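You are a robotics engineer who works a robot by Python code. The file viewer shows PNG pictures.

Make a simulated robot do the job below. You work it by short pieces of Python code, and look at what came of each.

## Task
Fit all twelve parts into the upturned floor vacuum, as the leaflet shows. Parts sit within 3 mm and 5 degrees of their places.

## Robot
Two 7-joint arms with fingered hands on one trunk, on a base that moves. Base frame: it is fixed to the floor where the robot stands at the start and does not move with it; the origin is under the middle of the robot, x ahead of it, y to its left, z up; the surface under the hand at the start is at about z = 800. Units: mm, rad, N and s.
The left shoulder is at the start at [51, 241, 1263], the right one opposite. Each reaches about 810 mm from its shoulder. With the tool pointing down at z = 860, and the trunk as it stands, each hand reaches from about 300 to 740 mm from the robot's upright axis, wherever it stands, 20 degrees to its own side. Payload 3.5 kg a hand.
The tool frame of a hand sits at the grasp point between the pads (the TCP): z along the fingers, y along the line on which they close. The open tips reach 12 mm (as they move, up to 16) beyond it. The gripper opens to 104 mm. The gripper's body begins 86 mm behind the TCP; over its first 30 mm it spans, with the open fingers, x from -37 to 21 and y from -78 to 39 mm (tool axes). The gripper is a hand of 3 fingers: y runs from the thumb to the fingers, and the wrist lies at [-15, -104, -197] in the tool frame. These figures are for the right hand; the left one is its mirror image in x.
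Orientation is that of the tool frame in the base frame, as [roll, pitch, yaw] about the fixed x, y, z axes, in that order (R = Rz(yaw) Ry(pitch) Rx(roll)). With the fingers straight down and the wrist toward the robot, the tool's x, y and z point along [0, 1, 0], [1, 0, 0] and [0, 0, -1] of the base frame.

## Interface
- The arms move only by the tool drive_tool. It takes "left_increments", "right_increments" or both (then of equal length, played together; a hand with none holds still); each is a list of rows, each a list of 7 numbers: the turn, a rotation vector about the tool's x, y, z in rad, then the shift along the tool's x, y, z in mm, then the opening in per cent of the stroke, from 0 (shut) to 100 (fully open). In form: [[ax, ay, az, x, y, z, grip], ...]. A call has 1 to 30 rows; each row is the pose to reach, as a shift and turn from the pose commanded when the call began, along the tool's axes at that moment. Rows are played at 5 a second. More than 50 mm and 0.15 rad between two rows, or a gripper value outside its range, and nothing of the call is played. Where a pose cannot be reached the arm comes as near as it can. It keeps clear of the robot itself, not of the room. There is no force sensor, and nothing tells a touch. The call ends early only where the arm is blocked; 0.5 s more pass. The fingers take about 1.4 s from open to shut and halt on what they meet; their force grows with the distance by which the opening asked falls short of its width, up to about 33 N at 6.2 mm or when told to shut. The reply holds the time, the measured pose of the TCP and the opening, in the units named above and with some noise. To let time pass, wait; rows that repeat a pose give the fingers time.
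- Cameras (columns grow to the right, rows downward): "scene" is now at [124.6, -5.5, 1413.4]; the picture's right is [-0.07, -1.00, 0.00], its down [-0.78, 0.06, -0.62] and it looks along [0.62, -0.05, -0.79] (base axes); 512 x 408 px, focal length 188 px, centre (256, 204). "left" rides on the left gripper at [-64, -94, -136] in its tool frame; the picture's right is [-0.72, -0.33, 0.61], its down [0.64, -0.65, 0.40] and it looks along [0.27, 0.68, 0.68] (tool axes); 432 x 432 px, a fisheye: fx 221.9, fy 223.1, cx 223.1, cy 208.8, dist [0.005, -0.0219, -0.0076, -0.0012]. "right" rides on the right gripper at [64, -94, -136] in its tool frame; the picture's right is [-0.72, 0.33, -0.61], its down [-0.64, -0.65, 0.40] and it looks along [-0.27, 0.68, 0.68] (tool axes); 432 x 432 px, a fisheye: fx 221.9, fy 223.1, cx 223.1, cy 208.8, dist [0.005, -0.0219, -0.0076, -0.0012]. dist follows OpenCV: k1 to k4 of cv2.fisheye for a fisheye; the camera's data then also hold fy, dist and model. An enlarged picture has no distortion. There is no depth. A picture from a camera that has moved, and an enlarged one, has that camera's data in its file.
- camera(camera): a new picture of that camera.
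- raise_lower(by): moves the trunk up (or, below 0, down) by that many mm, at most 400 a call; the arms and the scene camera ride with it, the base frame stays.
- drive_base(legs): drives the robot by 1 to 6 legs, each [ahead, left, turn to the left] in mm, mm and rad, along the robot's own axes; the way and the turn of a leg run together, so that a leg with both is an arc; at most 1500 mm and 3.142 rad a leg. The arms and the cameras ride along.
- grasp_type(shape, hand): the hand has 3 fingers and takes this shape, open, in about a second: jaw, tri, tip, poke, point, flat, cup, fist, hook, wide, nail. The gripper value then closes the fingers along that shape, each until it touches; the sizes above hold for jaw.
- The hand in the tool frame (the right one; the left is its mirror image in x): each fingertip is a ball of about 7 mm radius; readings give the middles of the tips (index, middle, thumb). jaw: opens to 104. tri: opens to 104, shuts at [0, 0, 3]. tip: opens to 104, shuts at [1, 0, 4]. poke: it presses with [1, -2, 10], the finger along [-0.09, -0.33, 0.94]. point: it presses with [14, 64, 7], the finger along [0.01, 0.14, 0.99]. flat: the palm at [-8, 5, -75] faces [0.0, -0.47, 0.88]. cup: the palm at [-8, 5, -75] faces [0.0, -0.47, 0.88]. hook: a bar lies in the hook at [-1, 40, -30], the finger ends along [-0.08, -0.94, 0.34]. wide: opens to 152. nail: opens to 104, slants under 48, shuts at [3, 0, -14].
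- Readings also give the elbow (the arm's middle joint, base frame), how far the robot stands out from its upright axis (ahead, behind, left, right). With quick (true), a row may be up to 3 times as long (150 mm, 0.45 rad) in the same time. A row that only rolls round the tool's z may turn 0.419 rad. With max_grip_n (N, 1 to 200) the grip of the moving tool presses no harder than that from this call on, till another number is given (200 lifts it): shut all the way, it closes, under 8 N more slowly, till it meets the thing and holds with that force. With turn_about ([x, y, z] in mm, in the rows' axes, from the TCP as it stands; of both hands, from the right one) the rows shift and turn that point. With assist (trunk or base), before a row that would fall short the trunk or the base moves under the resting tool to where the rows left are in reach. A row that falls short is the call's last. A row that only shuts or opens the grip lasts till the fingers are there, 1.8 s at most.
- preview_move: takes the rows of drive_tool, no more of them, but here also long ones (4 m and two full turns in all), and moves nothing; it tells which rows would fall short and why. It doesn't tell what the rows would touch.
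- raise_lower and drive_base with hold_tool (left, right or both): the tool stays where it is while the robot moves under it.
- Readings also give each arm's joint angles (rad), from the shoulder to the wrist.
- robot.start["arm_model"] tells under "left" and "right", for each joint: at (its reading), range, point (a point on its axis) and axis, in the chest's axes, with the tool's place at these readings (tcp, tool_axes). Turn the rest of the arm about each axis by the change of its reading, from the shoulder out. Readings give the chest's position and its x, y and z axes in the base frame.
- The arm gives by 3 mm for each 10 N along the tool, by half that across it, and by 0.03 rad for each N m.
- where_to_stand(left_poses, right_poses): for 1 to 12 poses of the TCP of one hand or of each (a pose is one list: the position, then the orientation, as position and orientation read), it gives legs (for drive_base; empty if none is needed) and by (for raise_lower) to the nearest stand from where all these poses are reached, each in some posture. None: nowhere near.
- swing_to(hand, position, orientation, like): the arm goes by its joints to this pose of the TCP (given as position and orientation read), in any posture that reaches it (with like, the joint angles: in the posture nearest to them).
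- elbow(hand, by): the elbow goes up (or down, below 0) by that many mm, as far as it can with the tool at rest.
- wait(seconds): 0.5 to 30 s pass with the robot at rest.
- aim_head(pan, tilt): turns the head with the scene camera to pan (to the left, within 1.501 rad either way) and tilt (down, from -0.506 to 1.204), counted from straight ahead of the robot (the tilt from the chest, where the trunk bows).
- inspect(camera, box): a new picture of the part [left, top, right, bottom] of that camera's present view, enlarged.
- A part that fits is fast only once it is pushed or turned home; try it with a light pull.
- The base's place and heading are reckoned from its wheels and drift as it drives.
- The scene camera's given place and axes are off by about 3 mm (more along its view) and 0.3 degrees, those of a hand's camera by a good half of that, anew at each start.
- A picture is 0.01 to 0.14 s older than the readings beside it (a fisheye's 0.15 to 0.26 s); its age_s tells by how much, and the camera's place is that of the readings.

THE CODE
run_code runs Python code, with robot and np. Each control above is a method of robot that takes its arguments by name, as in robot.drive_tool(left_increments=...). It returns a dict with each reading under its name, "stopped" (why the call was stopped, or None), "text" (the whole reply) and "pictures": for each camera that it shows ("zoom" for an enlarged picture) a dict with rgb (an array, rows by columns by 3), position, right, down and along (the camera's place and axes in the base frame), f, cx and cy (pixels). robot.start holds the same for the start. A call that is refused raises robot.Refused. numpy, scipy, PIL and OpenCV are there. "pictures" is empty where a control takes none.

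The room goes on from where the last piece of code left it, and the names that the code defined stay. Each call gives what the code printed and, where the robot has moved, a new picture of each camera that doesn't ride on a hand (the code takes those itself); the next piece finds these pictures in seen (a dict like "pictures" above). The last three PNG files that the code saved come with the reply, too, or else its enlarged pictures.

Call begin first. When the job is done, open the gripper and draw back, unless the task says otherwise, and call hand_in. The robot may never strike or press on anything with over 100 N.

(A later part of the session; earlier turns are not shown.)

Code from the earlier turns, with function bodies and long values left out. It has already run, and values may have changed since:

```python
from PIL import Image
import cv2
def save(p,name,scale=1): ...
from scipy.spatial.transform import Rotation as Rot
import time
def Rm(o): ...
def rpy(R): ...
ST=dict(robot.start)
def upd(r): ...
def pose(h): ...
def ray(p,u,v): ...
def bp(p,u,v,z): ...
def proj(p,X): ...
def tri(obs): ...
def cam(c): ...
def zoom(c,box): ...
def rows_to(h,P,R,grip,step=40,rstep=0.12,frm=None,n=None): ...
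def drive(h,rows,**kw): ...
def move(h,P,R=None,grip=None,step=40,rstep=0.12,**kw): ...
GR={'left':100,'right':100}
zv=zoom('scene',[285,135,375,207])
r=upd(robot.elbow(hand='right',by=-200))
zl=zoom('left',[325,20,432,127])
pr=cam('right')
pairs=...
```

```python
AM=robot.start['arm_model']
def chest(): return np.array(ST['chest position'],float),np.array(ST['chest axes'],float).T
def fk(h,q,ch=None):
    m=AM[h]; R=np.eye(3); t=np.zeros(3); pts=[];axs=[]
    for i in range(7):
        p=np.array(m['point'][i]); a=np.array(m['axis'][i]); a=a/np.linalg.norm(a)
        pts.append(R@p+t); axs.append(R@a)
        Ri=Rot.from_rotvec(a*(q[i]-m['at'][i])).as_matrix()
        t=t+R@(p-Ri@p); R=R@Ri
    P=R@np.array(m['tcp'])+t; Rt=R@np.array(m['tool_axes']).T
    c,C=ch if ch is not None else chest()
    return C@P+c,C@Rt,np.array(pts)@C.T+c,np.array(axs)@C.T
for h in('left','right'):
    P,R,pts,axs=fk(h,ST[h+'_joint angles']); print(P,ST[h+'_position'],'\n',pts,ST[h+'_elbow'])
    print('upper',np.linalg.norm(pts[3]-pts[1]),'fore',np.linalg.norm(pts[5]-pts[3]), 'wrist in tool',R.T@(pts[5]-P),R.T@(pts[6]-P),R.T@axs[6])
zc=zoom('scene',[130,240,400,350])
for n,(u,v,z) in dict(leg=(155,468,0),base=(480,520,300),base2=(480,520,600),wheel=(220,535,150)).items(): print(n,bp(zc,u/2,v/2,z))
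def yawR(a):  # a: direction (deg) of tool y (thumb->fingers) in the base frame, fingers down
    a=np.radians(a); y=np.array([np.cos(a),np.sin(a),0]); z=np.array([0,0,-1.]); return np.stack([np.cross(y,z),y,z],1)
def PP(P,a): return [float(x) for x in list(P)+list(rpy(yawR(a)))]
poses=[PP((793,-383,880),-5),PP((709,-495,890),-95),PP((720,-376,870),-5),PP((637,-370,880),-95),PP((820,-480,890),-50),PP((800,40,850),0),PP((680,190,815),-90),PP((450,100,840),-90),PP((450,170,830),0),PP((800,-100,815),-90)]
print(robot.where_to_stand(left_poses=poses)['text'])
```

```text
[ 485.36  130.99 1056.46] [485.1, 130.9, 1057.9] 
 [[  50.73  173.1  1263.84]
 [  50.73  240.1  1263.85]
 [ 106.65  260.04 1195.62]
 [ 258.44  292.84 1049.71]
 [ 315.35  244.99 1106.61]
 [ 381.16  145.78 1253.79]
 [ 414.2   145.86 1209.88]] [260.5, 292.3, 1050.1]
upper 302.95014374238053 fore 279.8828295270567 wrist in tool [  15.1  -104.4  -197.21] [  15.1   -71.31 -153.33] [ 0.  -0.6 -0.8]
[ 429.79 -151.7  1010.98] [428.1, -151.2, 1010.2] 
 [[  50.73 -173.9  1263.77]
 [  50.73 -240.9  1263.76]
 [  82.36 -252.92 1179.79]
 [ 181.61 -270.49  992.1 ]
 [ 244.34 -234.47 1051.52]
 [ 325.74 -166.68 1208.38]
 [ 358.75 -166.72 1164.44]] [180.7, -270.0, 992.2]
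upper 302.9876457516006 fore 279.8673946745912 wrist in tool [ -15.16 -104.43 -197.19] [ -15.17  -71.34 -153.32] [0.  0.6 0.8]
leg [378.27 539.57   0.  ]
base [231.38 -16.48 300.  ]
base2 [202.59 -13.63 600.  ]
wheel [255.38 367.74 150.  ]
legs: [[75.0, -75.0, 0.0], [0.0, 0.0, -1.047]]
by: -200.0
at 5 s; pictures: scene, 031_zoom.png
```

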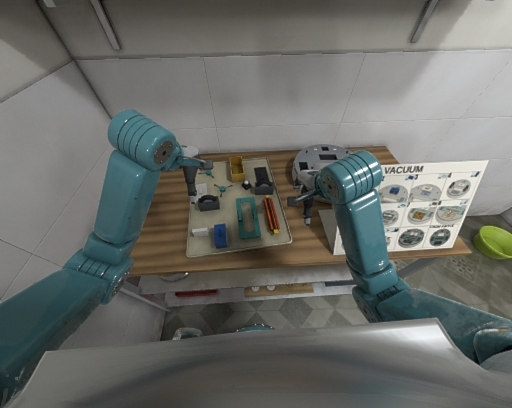

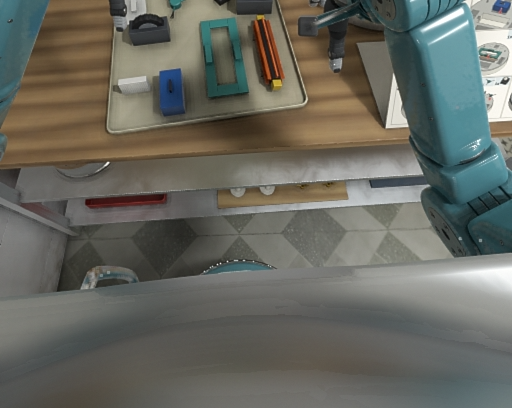

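```python
from scipy.optimize import least_squares
def ik(h,P,R,q0,ch=None,w=0.5,elb=None):
    lo=np.array(AM[h]['range'])[:,0]+0.02; hi=np.array(AM[h]['range'])[:,1]-0.02
    q0=np.clip(np.array(q0,float),lo+1e-4,hi-1e-4)
    def f(q):
        p,Rr,pts,_=fk(h,q,ch)
        e=[p-P,200*Rot.from_matrix(Rr@R.T).as_rotvec(),w*(q-q0)]
        if elb is not None: e.append(0.01*(pts[3]-elb))
        return np.concatenate(e)
    s=least_squares(f,q0,bounds=(lo,hi))
    return s.x,np.linalg.norm(s.fun[:6])
Rt=Rot.from_euler('y',25,degrees=True).as_matrix()@yawR(30)
Pt=np.array([200,-430,930.])
q,e=ik('right',Pt,Rt,ST['right_joint angles']); print(q,e,fk('right',q)[2])
Pt=np.array([260,-400,900.]); Rt=yawR(30)
q,e=ik('right',Pt,Rt,ST['right_joint angles']); print(q,e,fk('right',q)[2])
for q in ([0,0.25,0,0.6,0,0,0],[-0.3,0.25,0,1.2,0,-0.5,0],[-0.5,0.25,0,1.6,0,-1.0,0],[-0.5,0.25,0,1.8,0,-1.2,0]):
    P,R,pts,_=fk('right',q); print(q,P,R[:,2],R[:,1],pts[3],pts[5])
```

```text
[-0.34  0.53  0.79  2.17  1.14 -1.99 -0.54] 0.003712798139322513 [[  50.73 -173.9  1263.77]
 [  50.73 -240.9  1263.76]
 [  18.89 -287.04 1192.67]
 [ -32.71 -412.2  1028.18]
 [  47.42 -453.74 1053.03]
 [ 208.26 -495.31 1143.74]
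 [ 215.68 -478.8  1091.85]]
[-0.25  0.17  0.86  2.23  1.   -1.74 -0.91] 0.004665087337499591 [[  50.73 -173.9  1263.77]
 [  50.73 -240.9  1263.76]
 [  21.45 -256.63 1179.55]
 [ -27.83 -314.64  980.57]
 [  40.76 -374.46 1002.53]
 [ 177.16 -465.31 1097.21]
 [ 205.81 -448.8  1053.32]]
[0, 0.25, 0, 0.6, 0, 0, 0] [ 245.44 -411.55  514.71] [-0.13 -0.25 -0.96] [ 0.99 -0.01 -0.13] [  54.6  -315.52  970.12] [ 167.37 -376.36  721.31]
[-0.3, 0.25, 0, 1.2, 0, -0.5, 0] [ 187.63 -379.68  555.55] [-0.31 -0.25 -0.92] [ 0.95  0.01 -0.33] [ -32.34 -315.52  982.1 ] [ 152.04 -347.09  773.93]
[-0.5, 0.25, 0, 1.6, 0, -1.0, 0] [ 104.52 -355.8   614.72] [-0.57 -0.25 -0.78] [ 0.81 -0.01 -0.59] [ -86.64 -315.52 1004.21] [ 135.05 -320.61  833.47]
[-0.5, 0.25, 0, 1.8, 0, -1.2, 0] [ 133.17 -341.99  660.67] [-0.57 -0.25 -0.78] [ 0.81 -0.01 -0.59] [ -86.64 -315.52 1004.21] [ 163.7  -306.8   879.41]
at 5 s; pictures: none, as the robot has not moved
```

```python
r=move('right',[290,-220,1000],yawR(15)); print(ST['right_elbow'])
r=move('right',[200,-400,900],yawR(30)); print(ST['right_elbow'],ST['stands out'])
pr=cam('right'); save(pr,'a.png',2)
```

```text
right at [ 377.3 -176.1 1006.9] err [87.3 43.9  6.9] rot err [ 0.04 -0.2  -9.2 ] open 103.7
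[141.0, -312.9, 983.9]
right at [ 377.8 -178.5 1006.3] err [177.8 221.5 106.3] rot err [  0.03  -0.09 -24.32] open 103.7
[136.6, -314.9, 981.4] [561.0, 240.0, 358.0, 375.0]
at 6 s; pictures: scene, a.png
```

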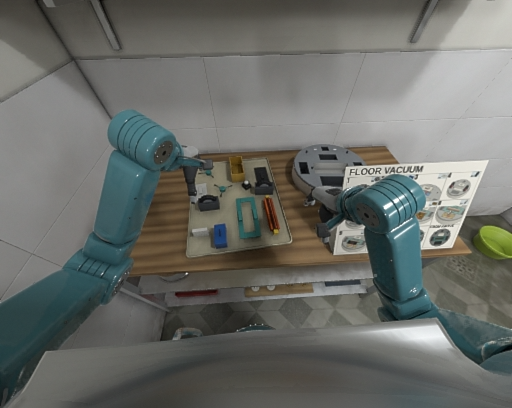

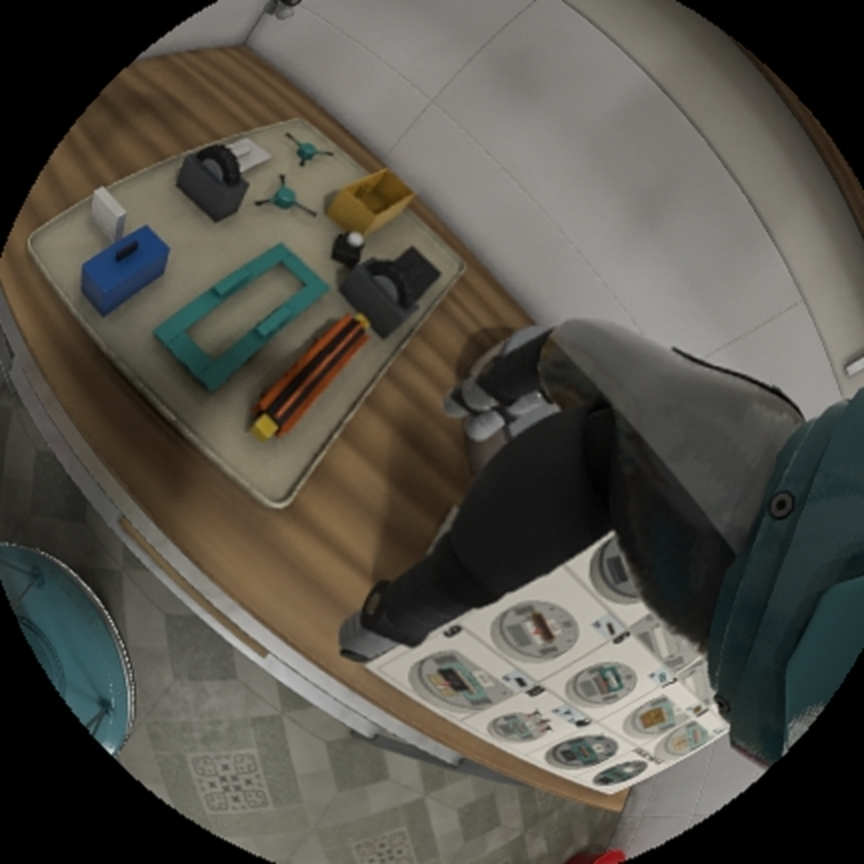

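```python
print(r['text']); print(r.keys())
```

```text
t: 6.2
left_position: [484.9, 131.1, 1058.0]
left_orientation: [-3.14, 0.001, 1.571]
left_opening: 103.9
left_shape: jaw
left_fingertips: [[-5.6, 58.1, 3.2], [10.6, 58.9, 3.5], [0.2, -59.4, 1.5]]
left_joint angles: [0.773, 0.222, -0.511, 2.08, 0.234, -1.998, 0.613]
left_elbow: [260.5, 292.3, 1050.1]
right_position: [377.8, -178.5, 1006.3]
right_orientation: [3.14, 0.0, 1.67]
right_opening: 103.7
right_shape: jaw
right_fingertips: [[6.3, 57.7, 2.6], [-11.2, 59.3, 3.9], [-0.5, -59.7, 1.8]]
right_joint angles: [0.297, 0.267, -0.297, 2.512, 0.176, -1.988, 0.379]
right_elbow: [136.6, -314.9, 981.4]
right hand out of reach, approached as far as the arm can: row 1 (row 1: joint 4, 6 at its end (1 is at the shoulder); short by 37.0 mm and 0.052 rad)
right joints allow a turn about the tool's z of: [0.0, -4.363]
trunk travel left (down, up): [-359.0, 395.0]
robot x, y, heading: [0.1, 3.9, -0.003]
stands out: [561.0, 240.0, 358.0, 375.0]
chest position: [30.6, -0.2, 1265.4]
chest axes: [[0.9964, 0.0, -0.0846], [0.0, 1.0, 0.0001], [0.0846, -0.0001, 0.9964]]
head pan, tilt: [-0.073, 0.904]
dict_keys(['stopped', 'text', 't', 'left_position', 'left_orientation', 'left_opening', 'left_shape', 'left_fingertips', 'left_joint angles', 'left_elbow', 'right_position', 'right_orientation', 'right_opening', 'right_shape', 'right_fingertips', 'right_joint angles', 'right_elbow', 'right hand out of reach, approached as far as the arm can', "right joints allow a turn about the tool's z of", 'trunk travel left (down, up)', 'robot x, y, heading', 'stands out', 'chest position', 'chest axes', 'head pan, tilt', 'pictures'])
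at 6 s; pictures: none, as the robot has not moved
```

```python
class Short(Exception): pass
def drive(h,rows,**kw):
    r=robot.drive_tool(**{h+'_increments':[[float(x) for x in row] for row in rows]},**kw); upd(r)
    bad=[k for k in r if 'out of reach' in k or 'block' in k]
    if r['stopped'] or bad:
        print('STOPPED',r['stopped'],[(k,r[k]) for k in bad], ST[h+'_position']); raise Short()
    return r
LA=np.array([365.,-286,800]); LU=np.array([150.,0,260]); LV=np.array([-4.,-432,0])
def d_leaf(X):
    X=np.atleast_2d(X)-LA
    a=np.clip(X@LU/(LU@LU),0,1); b=np.clip(X@LV/(LV@LV),0,1)
    return np.linalg.norm(X-a[:,None]*LU-b[:,None]*LV,axis=1)
def d_table(X):
    X=np.atleast_2d(X); lo=np.array([343,-765,0]); hi=np.array([960,560,800])
    return np.linalg.norm(np.maximum(np.maximum(lo-X,X-hi),0),axis=1)
def spheres(h,q,ch=None):
    P,R,pts,ax=fk(h,q,ch); s=1 if h=='right' else -1
    S=[]
    for t in np.linspace(0,1,6): S.append(list(pts[1]*(1-t)+pts[3]*t)+[58])
    for t in np.linspace(0,1,8): S.append(list(pts[3]*(1-t)+pts[5]*t)+[45])
    for t in(-1,1): S.append(list(pts[5]+t*ax[5]*20)+[48])
    for l,r_ in (((-15,-71,-153),45),((-10,-40,-110),40),((-5,0,-95),35),((0,35,-70),28),((0,-45,-60),22),((64,-94,-136),25),((30,-85,-145),20)):
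        S.append(list(P+R@(np.array(l)*[s,1,1]))+[r_])
    for l in ((0,59,0),(0,-60,0)): S.append(list(P+R@np.array(l))+[14])
    return np.array(S)
def clear(h,q,ch=None):
    S=spheres(h,q,ch); return (d_leaf(S[:,:3])-S[:,3]).min(),(d_table(S[:,:3])-S[:,3]).min(),(950-S[:,0]-S[:,3]).min()
def jpath(h,qs,n=10):
    out=[]
    for a,b in zip(qs[:-1],qs[1:]):
        a=np.array(a);b=np.array(b)
        for t in np.linspace(0,1,n+1)[1:]: out.append(a*(1-t)+b*t)
    return out
qs=[ST['right_joint angles'],[-0.35,0.4,-0.2,2.35,0.1,-1.6,0.2],[-0.6,0.4,0,1.9,0,-1.3,0]]
for q in jpath('right',qs,5): 
    P,R,pts,_=fk('right',q); print(P,np.array(clear('right',q)))
```

```text
[ 361.   -191.56  963.96] [ 91.42 145.54 516.46]
[ 338.02 -205.29  923.06] [ 77.8  100.01 539.25]
[ 309.18 -220.15  884.19] [ 65.88  56.55 563.51]
[ 274.72 -236.02  848.31] [ 58.49  18.66 593.83]
[ 235.05 -252.77  816.36] [ 72.47  39.99 629.86]
[ 217.91 -279.31  786.67] [ 68.62  44.94 644.03]
[ 195.43 -307.55  758.83] [ 78.73  56.73 663.73]
[ 167.7  -337.08  733.61] [107.05  81.93 688.93]
[ 134.96 -367.49  711.72] [140.14 112.48 719.48]
[  97.53 -398.33  693.84] [175.62 148.11 752.12]
at 6 s; pictures: none, as the robot has not moved
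```

```python
def follow(h,poses,grip=None,**kw):
    if grip is None: grip=GR[h]
    GR[h]=grip
    p0,Ra=pose(h); full=[]; pp,Rp=p0,Ra
    for P,R in poses:
        P=np.array(P,float); rv=Rot.from_matrix(Rp.T@R).as_rotvec()
        n=int(max(1,np.ceil(np.linalg.norm(P-pp)/42),np.ceil(np.linalg.norm(rv)/0.125)))
        for i in range(1,n+1): full.append((pp+(P-pp)*i/n,Rp@Rot.from_rotvec(rv*i/n).as_matrix()))
        pp,Rp=P,R
    for k in range(0,len(full),28):
        p0,Ra=pose(h)
        rows=[list(Rot.from_matrix(Ra.T@R).as_rotvec())+list(Ra.T@(P-p0))+[grip] for P,R in full[k:k+28]]
        r=drive(h,rows,**kw)
    return r
qs=[ST['right_joint angles'],[-0.5,0.45,-0.2,2.45,0.1,-1.6,0.2],[-0.7,0.4,0,2.0,0,-1.3,0]]
path=jpath('right',qs,6)
cl=np.array([clear('right',q) for q in path]); print(cl.min(0))
if cl.min()>35:
    r=follow('right',[fk('right',q)[:2] for q in path]); print(r['text'])
    pr=cam('right'); save(pr,'a.png',2)
```

```text
[ 78.08  41.56 521.08]
t: 10.4
left_position: [485.1, 131.2, 1057.8]
left_orientation: [-3.14, 0.001, 1.571]
left_opening: 103.9
left_shape: jaw
left_fingertips: [[-5.6, 58.1, 3.2], [10.6, 58.9, 3.5], [0.2, -59.4, 1.5]]
left_joint angles: [0.775, 0.22, -0.51, 2.082, 0.236, -2.002, 0.613]
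left_elbow: [259.2, 291.5, 1049.3]
right_position: [71.9, -384.4, 709.4]
right_orientation: [-2.369, 0.28, 1.862]
right_opening: 103.7
right_shape: jaw
right_fingertips: [[6.3, 57.7, 2.6], [-11.2, 59.3, 3.9], [-0.5, -59.7, 1.8]]
right_joint angles: [-0.674, 0.675, -0.209, 2.009, 0.089, -1.292, 0.302]
right_elbow: [-92.9, -420.8, 1068.8]
right joints allow a turn about the tool's z of: [1.92, -3.84]
trunk travel left (down, up): [-359.0, 395.0]
robot x, y, heading: [0.1, 3.9, -0.003]
stands out: [561.0, 240.0, 358.0, 499.0]
chest position: [30.3, -0.2, 1263.8]
chest axes: [[0.9963, 0.0, -0.0856], [0.0, 1.0, -0.0001], [0.0856, 0.0001, 0.9963]]
head pan, tilt: [-0.073, 0.904]
at 10 s; pictures: scene, a.png
```

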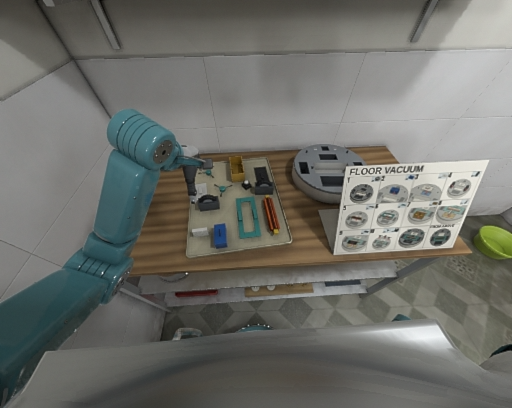

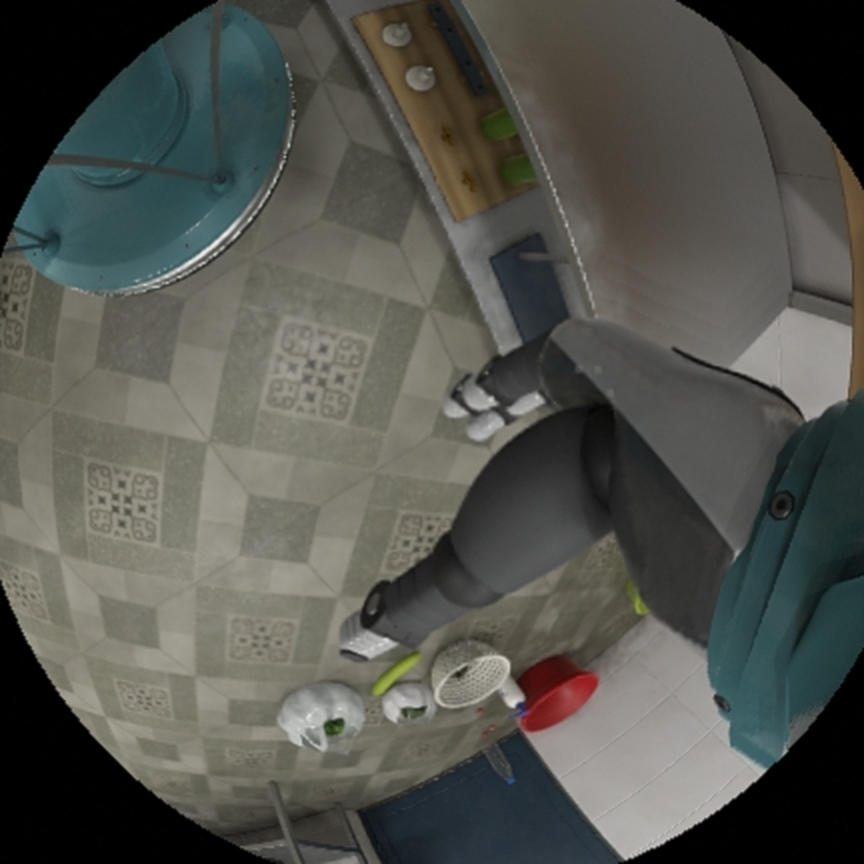

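```python
s1=cam('scene')
zA=zoom('scene',[170,140,310,265])
rough={'bat':(188,302,845),'cov':(127,165,820),'wh1':(152,188,870),'wh2':(334,138,870),'rol':(358,240,835),'frm':(281,244,820),'bin':(246,80,860),'fil':(126,293,850),'lid':(327,112,820),'br1':(199,157,820),'br2':(153,103,820),'cas':(277,138,840)}
RP={k:bp(zA,*v) for k,v in rough.items()}
for k,v in RP.items(): print(k,v)
def stand_chest(x,y,th,dz):
    Rz=Rot.from_euler('z',th,degrees=True).as_matrix()
    return np.array([x,y,0])+Rz@np.array([30,-4,1264+dz]), Rz@np.array([[0.9964,0,-0.085],[0,1,0],[0.085,0,0.9964]]).T
def wrist(P,a): return np.array(P)+yawR(a)@np.array([15,-104,-197])
T={'bat':(RP['bat'],-90),'cov':(RP['cov'],-90),'wh1':(RP['wh1'],0),'wh2':(RP['wh2'],0),'rol':(RP['rol'],-90),'frm':(RP['frm'],-90),'bin':(RP['bin'],0),'fil':(RP['fil'],0),'lid':(RP['lid'],-90),'br2':(RP['br2'],-40),
'Pbat':((793,-383,870),-5),'Pwr':((709,-495,890),-95),'Prol':((720,-376,860),-5),'Pbin':((637,-370,870),-95),'Plid':((637,-370,885),-185),'Pbr':((818,-480,885),-60),'Pcas':((856,-389,880),-95),'Pcas0':((856,-389,880),-5)}
for st in [(90,-75,-60,-100),(90,-150,-60,-100),(90,-200,-60,-50),(90,-200,-45,-50),(90,-150,-75,-50),(90,-250,-60,-50),(90,-100,-90,-50)]:
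    c,C=stand_chest(*st); sh=c+C@np.array([20,240.5,0])
    print(st,sh,{k:int(np.linalg.norm(wrist(*v)-sh)) for k,v in T.items()})
```

```text
bat [454.82  96.66 845.  ]
cov [678.73 189.73 820.  ]
wh1 [593.75 140.62 870.  ]
wh2 [658.65 -76.87 870.  ]
rol [527.79 -92.69 835.  ]
frm [539.18  -4.09 820.  ]
bin [787.9   30.97 860.  ]
fil [467.52 161.29 850.  ]
lid [759.22 -78.73 820.  ]
br1 [686.1   96.92 820.  ]
br2 [795.8  165.76 820.  ]
cas [693.61  -6.72 840.  ]
(90, -75, -60, -100) [ 319.78    0.01 1162.3 ] {'bat': 277, 'cov': 497, 'wh1': 249, 'wh2': 260, 'rol': 258, 'frm': 293, 'bin': 381, 'fil': 215, 'lid': 477, 'br2': 495, 'Pbat': 524, 'Pwr': 575, 'Prol': 473, 'Pbin': 444, 'Plid': 581, 'Pbr': 602, 'Pcas': 635, 'Pcas0': 573}
(90, -150, -60, -100) [ 319.78  -74.99 1162.3 ] {'bat': 336, 'cov': 544, 'wh1': 301, 'wh2': 253, 'rol': 272, 'frm': 326, 'bin': 397, 'fil': 279, 'lid': 487, 'br2': 536, 'Pbat': 476, 'Pwr': 526, 'Prol': 420, 'Pbin': 403, 'Plid': 533, 'Pbr': 558, 'Pcas': 604, 'Pcas0': 528}
(90, -200, -60, -50) [ 319.78 -124.99 1212.3 ] {'bat': 396, 'cov': 594, 'wh1': 358, 'wh2': 283, 'rol': 317, 'frm': 379, 'bin': 431, 'fil': 346, 'lid': 516, 'br2': 582, 'Pbat': 462, 'Pwr': 508, 'Prol': 405, 'Pbin': 397, 'Plid': 515, 'Pbr': 542, 'Pcas': 598, 'Pcas0': 514}
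(90, -200, -45, -50) [ 292.54  -68.07 1212.3 ] {'bat': 364, 'cov': 574, 'wh1': 331, 'wh2': 299, 'rol': 318, 'frm': 367, 'bin': 436, 'fil': 303, 'lid': 528, 'br2': 568, 'Pbat': 514, 'Pwr': 561, 'Prol': 458, 'Pbin': 443, 'Plid': 568, 'Pbr': 593, 'Pcas': 641, 'Pcas0': 564}
(90, -150, -75, -50) [ 331.36 -137.02 1212.3 ] {'bat': 402, 'cov': 595, 'wh1': 363, 'wh2': 276, 'rol': 314, 'frm': 379, 'bin': 426, 'fil': 355, 'lid': 510, 'br2': 582, 'Pbat': 446, 'Pwr': 492, 'Prol': 390, 'Pbin': 383, 'Plid': 499, 'Pbr': 526, 'Pcas': 584, 'Pcas0': 498}
(90, -250, -60, -50) [ 319.78 -174.99 1212.3 ] {'bat': 438, 'cov': 630, 'wh1': 399, 'wh2': 298, 'rol': 341, 'frm': 410, 'bin': 453, 'fil': 390, 'lid': 533, 'br2': 615, 'Pbat': 438, 'Pwr': 483, 'Prol': 379, 'Pbin': 382, 'Plid': 490, 'Pbr': 520, 'Pcas': 587, 'Pcas0': 492}
(90, -100, -90, -50) [ 326.5  -149.93 1212.3 ] {'bat': 415, 'cov': 608, 'wh1': 375, 'wh2': 284, 'rol': 324, 'frm': 390, 'bin': 436, 'fil': 367, 'lid': 518, 'br2': 593, 'Pbat': 444, 'Pwr': 489, 'Prol': 386, 'Pbin': 383, 'Plid': 496, 'Pbr': 525, 'Pcas': 585, 'Pcas0': 497}
at 10 s; pictures: 042_zoom.png
```

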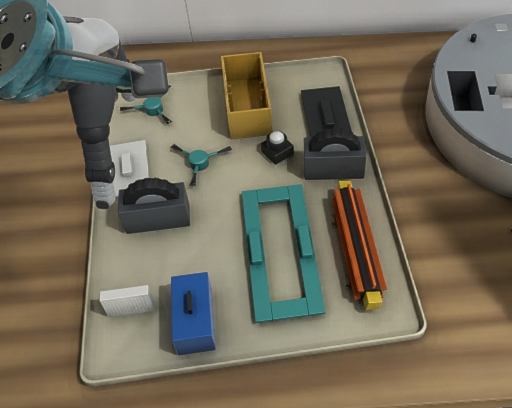

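```python
REF={'vac':zoom('scene',[285,135,375,207]),'leaf':zoom('scene',[320,150,500,270]),'scene':cam('scene')}
save(REF['vac'],'a.png',2)
r=move('left',[620,100,990],yawR(-25)); print(ST['left_elbow'],ST['left_joint angles'])
r=upd(robot.drive_base(legs=[[85,-150,0]],hold_tool='left')); print(r['text'])
```

```text
left at [618.7 100.2 990. ] err [-1.3  0.2  0. ] rot err [ 0.5   0.25 -0.14] open 103.9
[300.6, 278.0, 1092.9] [0.977, 0.18, -0.578, 1.311, 0.538, -1.36, 0.098]
t: 15.8
left_position: [621.1, 96.8, 988.7]
left_orientation: [-3.14, -0.006, 1.132]
left_opening: 103.9
left_shape: jaw
left_fingertips: [[-5.6, 58.1, 3.2], [10.6, 58.9, 3.5], [0.2, -59.4, 1.5]]
left_joint angles: [0.665, 0.59, -0.339, 1.785, 0.78, -1.454, 0.021]
left_elbow: [299.1, 246.4, 1063.5]
right_position: [157.3, -536.0, 708.7]
right_orientation: [-2.369, 0.28, 1.862]
right_opening: 103.7
right_shape: jaw
right_fingertips: [[6.3, 57.7, 2.6], [-11.2, 59.3, 3.9], [-0.5, -59.7, 1.8]]
right_joint angles: [-0.672, 0.675, -0.209, 2.005, 0.087, -1.288, 0.302]
right_elbow: [-6.8, -575.2, 1069.7]
trunk travel left (down, up): [-359.0, 395.0]
robot x, y, heading: [86.6, -151.9, -0.0]
stands out: [612.0, 240.0, 474.0, 499.0]
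chest position: [116.1, -152.6, 1266.1]
chest axes: [[0.9964, -0.0011, -0.0847], [0.0011, 1.0, -0.0001], [0.0847, 0.0, 0.9964]]
head pan, tilt: [-0.073, 0.904]
at 16 s; pictures: scene, a.png
```

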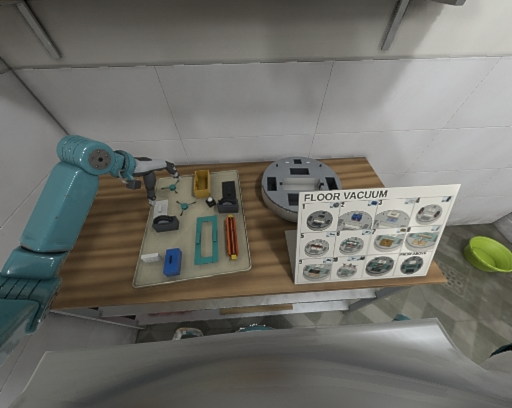

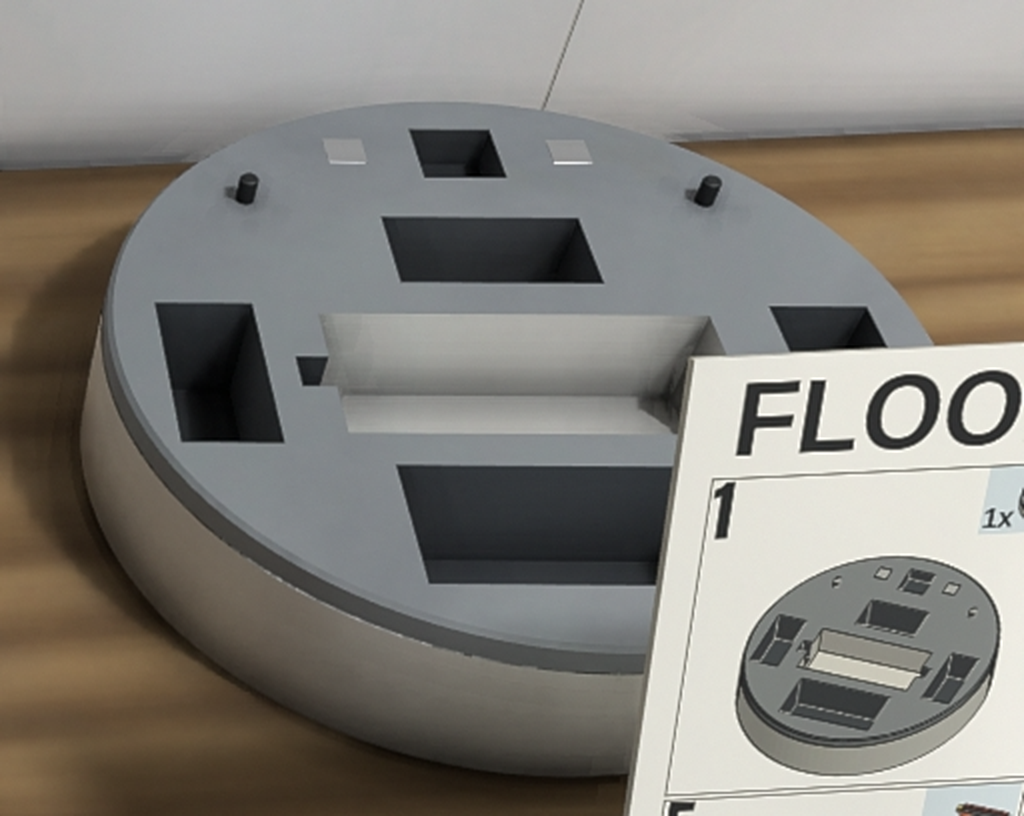

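```python
zb=zoom('scene',[360,240,435,300]); save(zb,'a.png',2)
def warp(p,O,ex,ey,w,h,s):
    # picture of the plane O + a*ex + b*ey, a in [0,w], b in [0,h] mm, s px per mm
    a,b=np.meshgrid((np.arange(int(w*s))+.5)/s,(np.arange(int(h*s))+.5)/s)
    X=np.array(O)[None]+a.reshape(-1,1)*np.array(ex)[None]+b.reshape(-1,1)*np.array(ey)[None]
    uv=(proj(p,X)-0.5).reshape(a.shape+(2,)).astype('float32')
    return cv2.remap(np.asarray(p['rgb']).astype('uint8'),uv[...,0],uv[...,1],cv2.INTER_CUBIC)
eu=LU/np.linalg.norm(LU); ev=LV/np.linalg.norm(LV)
im=warp(zb,LA+eu*105+ev*205,ev,-eu,230,110,5); Image.fromarray(im).save('b.png')
save(zoom('scene',[135,165,255,285]),'c.png',2)
```

```text
at 16 s; pictures: a.png, b.png, c.png
```

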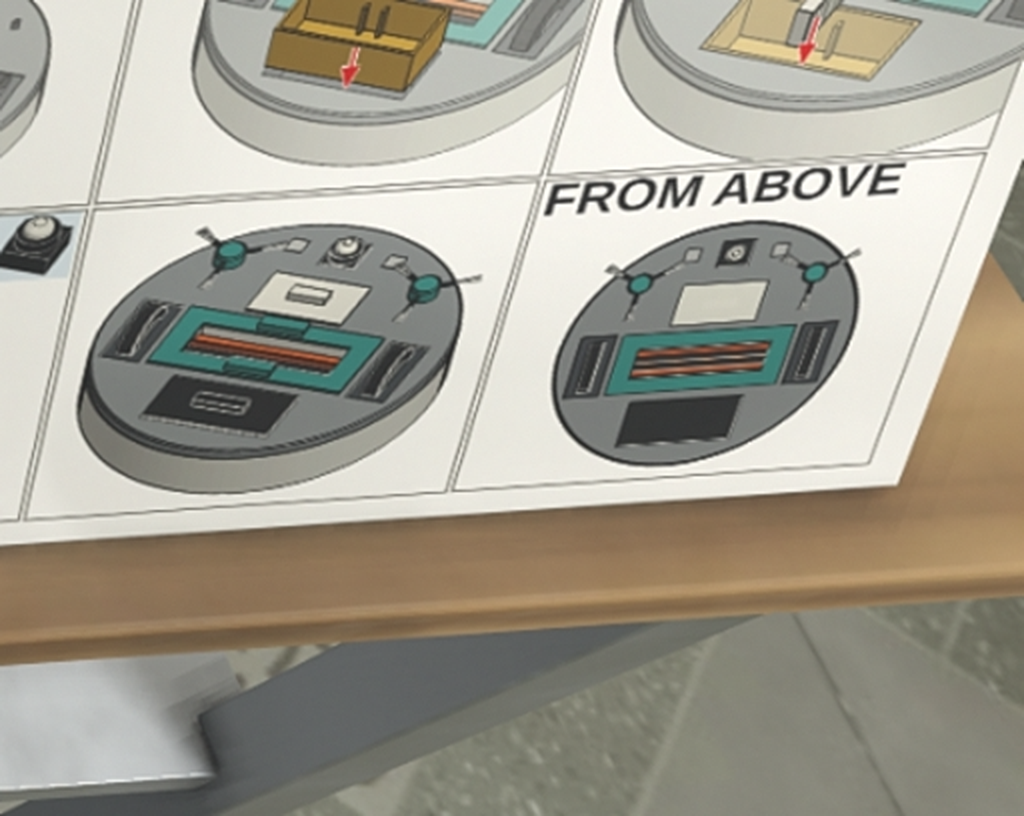

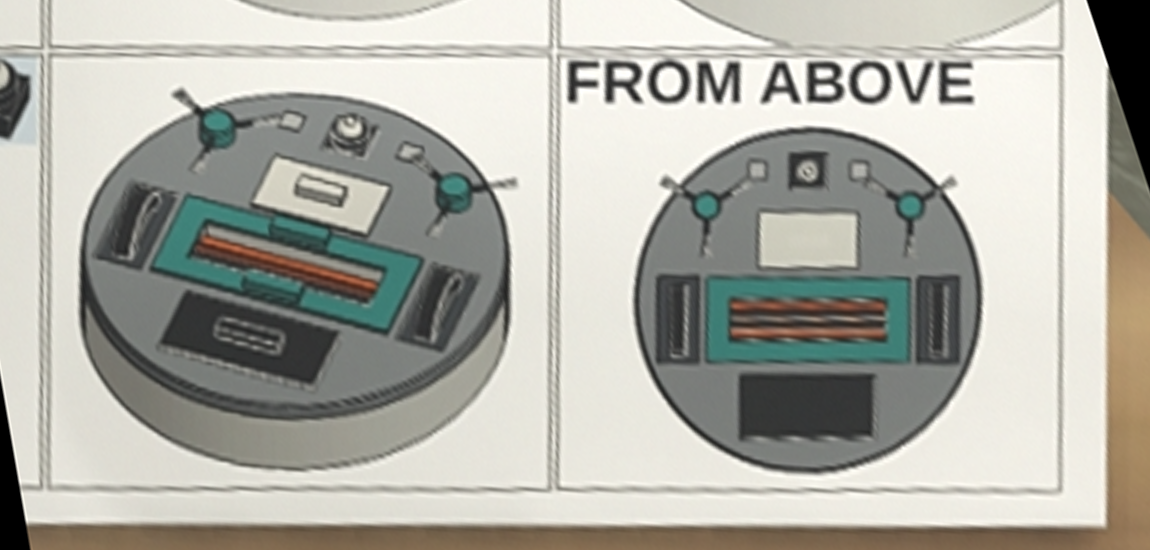

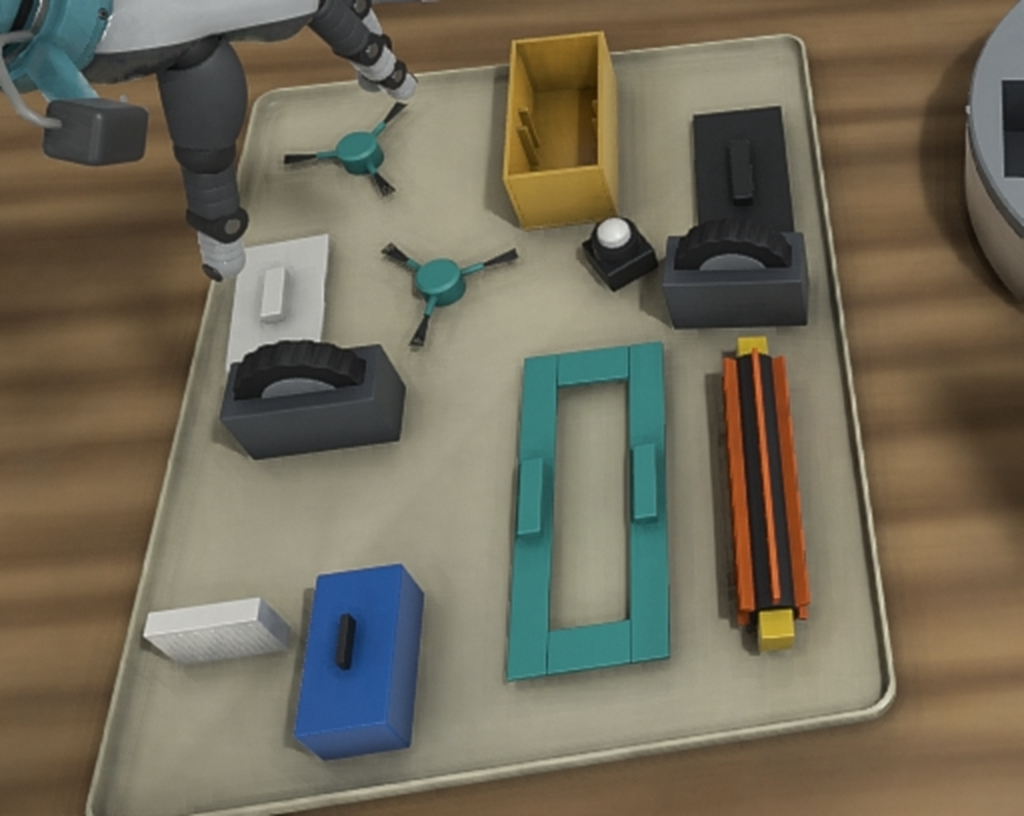

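```python
REF['tray2']=zoom('scene',[135,165,255,285]); REF['vac2']=zoom('scene',[255,150,350,226]); REF['scene2']=cam('scene')
r=upd(robot.drive_base(legs=[[0,0,-1.047]],hold_tool='left')); print(r['text'])
```

```text
t: 24.7
left_position: [618.7, 104.2, 989.7]
left_orientation: [-3.141, -0.002, 1.147]
left_opening: 103.9
left_shape: jaw
left_fingertips: [[-5.6, 58.1, 3.2], [10.6, 58.9, 3.5], [0.2, -59.4, 1.5]]
left_joint angles: [-0.782, 0.169, 1.578, 2.168, 1.222, -1.424, -0.297]
left_elbow: [272.5, 158.5, 1074.8]
right_position: [-208.2, -411.0, 708.9]
right_orientation: [-2.368, 0.279, 0.828]
right_opening: 103.7
right_shape: jaw
right_fingertips: [[6.3, 57.7, 2.6], [-11.2, 59.3, 3.9], [-0.5, -59.7, 1.8]]
right_joint angles: [-0.674, 0.675, -0.209, 2.009, 0.087, -1.29, 0.302]
right_elbow: [-327.1, -287.7, 1068.3]
trunk travel left (down, up): [-358.0, 396.0]
robot x, y, heading: [86.0, -153.9, -1.039]
stands out: [240.0, 250.0, 648.0, 499.0]
chest position: [102.6, -177.9, 1265.0]
chest axes: [[0.5086, -0.8567, -0.0854], [0.8599, 0.5105, 0.0], [0.0436, -0.0735, 0.9963]]
head pan, tilt: [-0.073, 0.904]
at 25 s; pictures: scene, 051_zoom.png, 052_zoom.png
```

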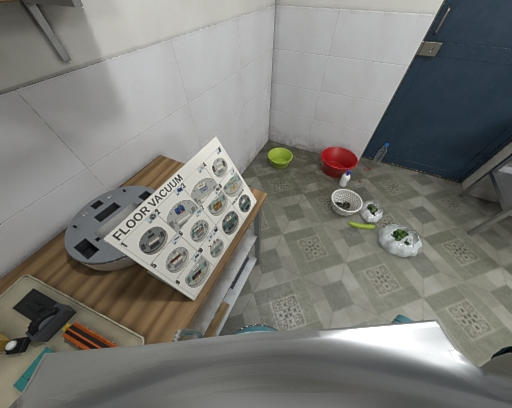

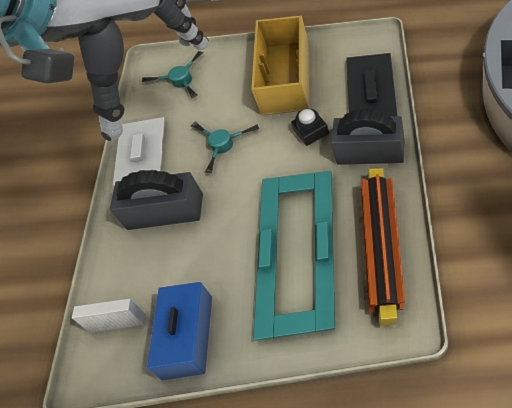

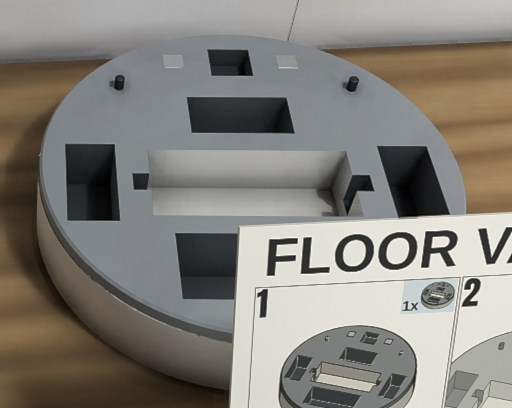

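```python
r=upd(robot.aim_head(pan=1.0,tilt=0.85))
rng=np.array(AM['left']['range'])
def iks(P,R,ch=None,n=14,seed=0):
    g=np.random.default_rng(seed); out=[]
    for i in range(n):
        q0=np.array([g.uniform(-1,2),g.uniform(0,1.5),g.uniform(-1.5,2),g.uniform(0.6,2.2),g.uniform(-1.5,1.5),g.uniform(-1.8,-0.3),g.uniform(-1.5,1.5)])
        q,e=ik('left',np.array(P,float),R,q0,ch,w=0.05)
        if e<1: out.append(q)
    return out
def margin(q): return np.minimum(q-rng[:,0],rng[:,1]-q).min()
c,C=chest(); ch=(c+[0,0,-80],C)
t0=time.time()
for k,(P,a) in T.items():
    S=iks(P,yawR(a),ch,n=8)
    if not S: print(k,'none'); continue
    sc=[min(margin(q)*200,min(clear('left',q,ch)[:1]),100) for q in S]
    q=S[int(np.argmax(sc))]
    print(k,len(S),q,'m',round(margin(q),2),'clr',np.array(clear('left',q,ch)),'elb',fk('left',q,ch)[2][3])
print(time.time()-t0)
```

```text
bat 4 [-0.69 -0.08  1.62  2.09  1.53 -1.99 -1.56] m 0.02 clr [256.7   31.   431.84] elb [214.48 113.57 968.43]
cov 6 [ 1.7   1.52  2.37  0.88 -1.95 -1.57 -2.81] m 0.19 clr [250.19   6.   189.25] elb [ 577.75   85.07 1162.67]
wh1 8 [ 0.38  2.26 -2.12  2.23  2.17  0.76  0.12] m 0.28 clr [256.7   56.   283.25] elb [ 500.59  110.73 1343.19]
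wh2 8 [ 1.62 -0.01  2.07  2.41 -0.49 -1.26 -1.65] m 0.1 clr [ 38.12  56.   218.35] elb [ 493.43 -319.19 1158.69]
rol 6 [ 0.74  2.09 -1.81  2.33  0.82  0.11  0.16] m 0.18 clr [153.39  21.   339.38] elb [ 513.93  139.34 1279.58]
frm 6 [-1.13  0.36  1.03  2.12 -1.45  1.14  1.89] m 0.02 clr [240.67   6.   341.4 ] elb [ 303.37  210.08 1074.73]
bin 8 [ 1.67  0.54  2.    1.81 -0.75 -1.1  -1.66] m 0.57 clr [109.3  46.   89.1] elb [ 597.4  -192.95 1174.61]
fil 6 [ 1.57  1.41  2.22  2.31 -0.94 -1.79 -2.8 ] m 0.2 clr [245.49  36.   301.57] elb [ 590.43   62.28 1164.03]
lid 8 [ 1.76  0.76  2.24  1.32 -1.5  -1.43 -2.64] m 0.32 clr [154.9    6.   110.14] elb [ 616.72 -131.63 1186.79]
br2 8 [-0.47  0.78  1.44  0.96  1.22 -1.34 -1.09] m 0.67 clr [256.7    6.    95.01] elb [ 469.28  131.86 1016.76]
Pbat 8 [ 1.1   0.99 -1.12  1.39  0.65 -1.34  1.39] m 0.67 clr [102.78  56.    84.22] elb [ 609.16  -92.59 1096.32]
Pwr 6 [ 1.19  0.82 -1.01  1.04  1.54 -1.02 -0.58] m 0.99 clr [100.01  76.   151.47] elb [ 599.93 -146.32 1095.27]
Prol 8 [ 0.99  1.03 -1.09  1.69  0.59 -1.5   1.59] m 0.51 clr [ 40.3   46.   157.22] elb [ 606.26  -73.59 1085.09]
Pbin 8 [-0.81  2.2   0.15  1.78 -0.16  0.15  1.89] m 0.34 clr [ 60.89  56.   233.24] elb [ 608.78  -84.97 1272.94]
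Plid 3 [ 1.19  0.79 -1.    0.98  1.76 -1.88 -2.01] m 0.13 clr [ 96.84  71.   147.18] elb [ 597.36 -153.39 1093.38]
Pbr 7 [ 1.29  0.75 -1.1   0.72  1.31 -0.86 -0.12] m 0.69 clr [90.44 71.   86.5 ] elb [ 596.06 -171.89 1109.42]
Pcas none
Pcas0 7 [ 1.23  0.9  -1.17  1.02  0.73 -1.19  1.18] m 0.82 clr [121.64  66.    21.22] elb [ 607.78 -127.78 1107.86]
57.166369676589966
at 26 s; pictures: scene
```

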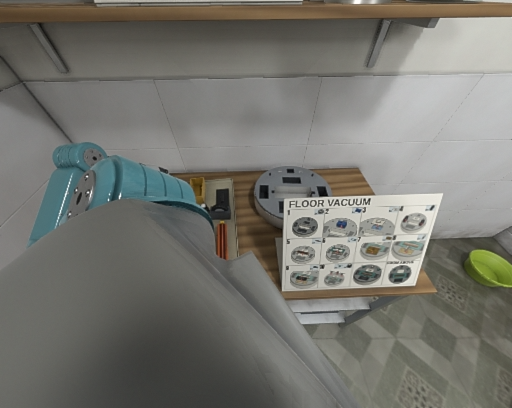

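```python
_M={}
for h in AM:
    m=AM[h]; A=np.array(m['axis']); A/=np.linalg.norm(A,axis=1)[:,None]
    K=np.array([[[0,-a[2],a[1]],[a[2],0,-a[0]],[-a[1],a[0],0]] for a in A])
    _M[h]=(np.array(m['point']),A,K,K@K,np.array(m['at']),np.array(m['tcp']),np.array(m['tool_axes']).T)
I3=np.eye(3)
def fk(h,q,ch=None):
    Pt,A,K,K2,at,tcp,TA=_M[h]; c,C=ch if ch is not None else chest()
    d=np.asarray(q)-at; Ri=I3+np.sin(d)[:,None,None]*K+(1-np.cos(d))[:,None,None]*K2
    R=C;t=c;pts=np.empty((7,3));ax=np.empty((7,3))
    for i in range(7):
        pts[i]=R@Pt[i]+t; ax[i]=R@A[i]; R=R@Ri[i]; t=pts[i]-R@Pt[i]
    return R@tcp+t,R@TA,pts,ax
def rvec(R): return cv2.Rodrigues(R)[0].ravel()
def ikf(P,R,q0,ch=None,h='left',it=40):
    rg=np.array(AM[h]['range']); q=np.array(q0,float)
    for i in range(it):
        p,Rr,pts,ax=fk(h,q,ch); e=np.concatenate([P-p,200*rvec(R@Rr.T)]); n=np.linalg.norm(e)
        if n<0.3: break
        J=np.vstack([np.cross(ax,p-pts).T,200*ax.T])
        if n>100: e*=100/n
        q=np.clip(q+J.T@np.linalg.solve(J@J.T+25*np.eye(6),e),rg[:,0],rg[:,1])
    return q,n
def swivels(P,R,q0,ch=None,h='left',n=10,st=0.15):
    q,e=ikf(P,R,q0,ch,h)
    if e>1: return []
    out=[q]
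    for sg in(1,-1):
        qq=q.copy(); prev=None
        for i in range(n):
            p,Rr,pts,ax=fk(h,qq,ch); J=np.vstack([np.cross(ax,p-pts).T,200*ax.T]); nv=np.linalg.svd(J)[2][-1]
            if prev is None: nv=nv*sg*np.sign(nv[2])
            elif nv@prev<0: nv=-nv
            prev=nv; qq,e=ikf(P,R,qq+st*nv,ch,h,it=8)
            if e>1: break
            out.append(qq.copy())
    return out
def evalstand(st,T):
    ch=stand_chest(*st); res={}
    for k,(P,a) in T.items():
        S=[]
        for q0 in([0.7,0.6,-0.6,1.6,0.5,-1.4,0.3],[0,0.6,0.6,1.6,0.8,-1.4,-0.8]):
            S+=swivels(np.array(P,float),yawR(a),q0,ch,n=6,st=0.25)
        if not S: res[k]=None; continue
        sc=[min(margin(q)*200,clear('left',q,ch)[0] if k[0]=='P' else 200) for q in S]; res[k]=int(max(sc))
    return res
t0=time.time()
for st in [(90,-230,-35,-100),(90,-280,-25,-100),(90,-330,-15,-120),(90,-200,-45,-100),(90,-400,0,-130),(0,-100,0,-130)]:
    print(st,evalstand(st,T))
print(time.time()-t0)
```

```text
(90, -230, -35, -100) {'bat': 53, 'cov': 90, 'wh1': 73, 'wh2': 52, 'rol': 62, 'frm': 102, 'bin': 180, 'fil': 37, 'lid': 162, 'br2': 109, 'Pbat': 81, 'Pwr': 56, 'Prol': 40, 'Pbin': 60, 'Plid': None, 'Pbr': None, 'Pcas': None, 'Pcas0': 58}
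(90, -280, -25, -100) {'bat': 93, 'cov': None, 'wh1': 104, 'wh2': 78, 'rol': 90, 'frm': 127, 'bin': 200, 'fil': 62, 'lid': 118, 'br2': None, 'Pbat': 62, 'Pwr': None, 'Prol': 34, 'Pbin': 60, 'Plid': None, 'Pbr': None, 'Pcas': None, 'Pcas0': None}
(90, -330, -15, -120) {'bat': 128, 'cov': None, 'wh1': 140, 'wh2': 106, 'rol': 120, 'frm': 162, 'bin': 200, 'fil': 89, 'lid': None, 'br2': None, 'Pbat': 38, 'Pwr': None, 'Prol': 23, 'Pbin': 60, 'Plid': None, 'Pbr': None, 'Pcas': None, 'Pcas0': None}
(90, -200, -45, -100) {'bat': 84, 'cov': 76, 'wh1': 60, 'wh2': 33, 'rol': 45, 'frm': 86, 'bin': 150, 'fil': 34, 'lid': 170, 'br2': 158, 'Pbat': 94, 'Pwr': 91, 'Prol': 40, 'Pbin': 60, 'Plid': 66, 'Pbr': None, 'Pcas': None, 'Pcas0': 101}
(90, -400, 0, -130) {'bat': 109, 'cov': None, 'wh1': 200, 'wh2': 167, 'rol': 158, 'frm': 134, 'bin': None, 'fil': 151, 'lid': None, 'br2': None, 'Pbat': None, 'Pwr': None, 'Prol': -4, 'Pbin': 59, 'Plid': None, 'Pbr': None, 'Pcas': None, 'Pcas0': None}
(0, -100, 0, -130) {'bat': 170, 'cov': None, 'wh1': 181, 'wh2': 93, 'rol': 141, 'frm': 175, 'bin': None, 'fil': 72, 'lid': None, 'br2': None, 'Pbat': None, 'Pwr': None, 'Prol': None, 'Pbin': None, 'Plid': None, 'Pbr': None, 'Pcas': None, 'Pcas0': None}
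1.1192944049835205
at 26 s; pictures: none, as the robot has not moved
```

```python
def qL(): return np.array(ST['left_joint angles'])
def sim(poses,q=None,ch=None,verbose=False):
    q=qL() if q is None else np.array(q); pp,Rp=fk('left',q,ch)[:2]; worst=[1e9]*4; emax=0
    for P,R in poses:
        P=np.array(P,float); rv=rvec(Rp.T@R); n=int(max(1,np.ceil(np.linalg.norm(P-pp)/20),np.ceil(np.linalg.norm(rv)/0.08)))
        for i in range(1,n+1):
            q,e=ikf(pp+(P-pp)*i/n,Rp@Rot.from_rotvec(rv*i/n).as_matrix(),q,ch); emax=max(emax,e)
            worst=np.minimum(worst,list(clear('left',q,ch))+[margin(q)])
        pp,Rp=P,R
        if verbose: print(' ',P,q,'elb',fk('left',q,ch)[2][3],np.array(clear('left',q,ch)))
    return q,worst,emax
PT=np.array([720,-150,1000.]); RT=yawR(-50)
S=swivels(PT,RT,[1.1,0.9,-1.1,1.4,0.65,-1.3,1.0],n=8,st=0.3)
for q in sorted(S,key=lambda q:q[2]): print(q,round(margin(q),2),fk('left',q)[2][3],np.array(clear('left',q)))
print(sim([(PT,RT)],verbose=True))
```

```text
[ 2.33  2.17 -2.14  2.05  1.18 -1.1   0.13] 0.39 [ 490.01  154.99 1157.83] [181.78 186.   178.1 ]
[ 2.1   2.1  -2.04  2.05  1.22 -0.97  0.19] 0.46 [ 496.85  163.82 1195.07] [181.77 186.   178.09]
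[ 1.87  2.05 -1.92  2.05  1.26 -0.84  0.24] 0.47 [ 503.24  166.26 1228.82] [181.77 186.   178.09]
[ 1.64  2.02 -1.79  2.05  1.29 -0.73  0.29] 0.47 [ 509.13  164.11 1259.11] [181.77 186.   178.09]
[ 1.4   2.01 -1.65  2.05  1.31 -0.62  0.34] 0.47 [ 514.63  158.44 1286.77] [181.77 186.   178.09]
[ 1.17  2.01 -1.5   2.05  1.33 -0.52  0.39] 0.47 [ 519.92  149.63 1312.79] [181.77 186.01 178.09]
[ 0.93  2.02 -1.36  2.05  1.34 -0.41  0.44] 0.47 [ 525.17  137.44 1338.  ] [181.79 186.02 178.1 ]
[ 0.7   2.05 -1.23  2.05  1.32 -0.3   0.52] 0.47 [ 530.43  121.43 1362.55] [181.84 186.03 178.08]
[ 0.51  2.09 -1.13  2.05  1.26 -0.2   0.64] 0.46 [ 535.18  103.52 1383.47] [181.48 185.89 178.14]
[ 0.38  2.12 -1.07  2.05  1.14 -0.13  0.82] 0.44 [ 538.51   88.14 1398.07] [181.7  185.91 178.11]
[ 0.31  2.14 -1.04  2.05  0.95 -0.09  1.03] 0.42 [ 540.16   79.31 1405.41] [181.73 185.97 178.1 ]
[ 0.27  2.16 -1.02  2.05  0.75 -0.07  1.24] 0.41 [ 541.07   74.09 1409.39] [181.76 186.   178.08]
[ 0.25  2.16 -1.01  2.05  0.54 -0.06  1.46] 0.4 [ 541.69   70.49 1411.99] [181.76 186.   178.08]
[ 0.23  2.17 -1.01  2.05  0.33 -0.05  1.67] 0.4 [ 542.16   67.67 1413.95] [181.76 186.   178.08]
[ 0.22  2.18 -1.    2.05  0.13 -0.05  1.89] 0.39 [ 542.57   65.22 1415.61] [181.76 186.   178.08]
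[ 0.2   2.18 -1.    2.05 -0.08 -0.05  2.1 ] 0.38 [ 542.94   62.88 1417.15] [181.76 186.   178.08]
[ 0.19  2.19 -0.99  2.05 -0.29 -0.05  2.32] 0.38 [ 543.33   60.43 1418.71] [181.76 186.   178.08]
  [ 720. -150. 1000.] [-0.44  0.8   0.92  2.05  1.06 -1.38 -0.01] elb [ 477.93  117.38 1087.88] [181.76 186.   178.08]
(array([-0.44,  0.8 ,  0.92,  2.05,  1.06, -1.38, -0.01]), array([181.76, 176.52, 178.08,   0.29]), np.float64(0.0012613979940674885))
at 26 s; pictures: none, as the robot has not moved
```

```python
def status():
    q=qL(); p,R=pose('left')
    print('TCP',p,'yaw',round(np.degrees(np.arctan2(R[1,1],R[0,1])),2),'tilt',np.degrees(R[:2,2]),'open',ST['left_opening'],'| q',q,'elb',ST['left_elbow'],'clr',np.array(clear('left',q)))
def go(*poses,grip=None,minclr=20,**kw):
    poses=[(np.array(P,float),yawR(R) if np.isscalar(R) else R) for P,R in poses]
    q,w,e=sim(poses)
    if w[0]<minclr or w[2]<10 or e>3: print('PLAN BAD',q,w,e); raise Short()
    r=follow('left',poses,grip,**kw); status(); return r
r=go((PT,-50))
r=upd(robot.raise_lower(by=-70,hold_tool='left')); print(ST['chest position'],ST['chest axes'],ST['right_position']); status()
pl=cam('left'); save(pl,'a.png',2)
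```

```text
TCP [ 719.5 -149.4 1000.5] yaw -50.12 tilt [ 0.18 -0.04] open 103.9 | q [-0.46  0.81  0.92  2.05  1.06 -1.37 -0.01] elb [480.4, 117.8, 1089.2] clr [181.94 186.17 178.36]
[111.4, -193.6, 1196.3] [[0.5058, -0.852, -0.1349], [0.8599, 0.5105, 0.0], [0.0689, -0.116, 0.9909]] [-207.9, -410.2, 639.7]
TCP [ 719.5 -149.3 1000.4] yaw -50.01 tilt [ 0.28 -0.33] open 103.9 | q [-0.43  0.89  1.12  2.11  1.19 -1.54  0.04] elb [500.2, 107.0, 1040.8] clr [181.3  184.09 178.35]
at 30 s; pictures: scene, a.png
```

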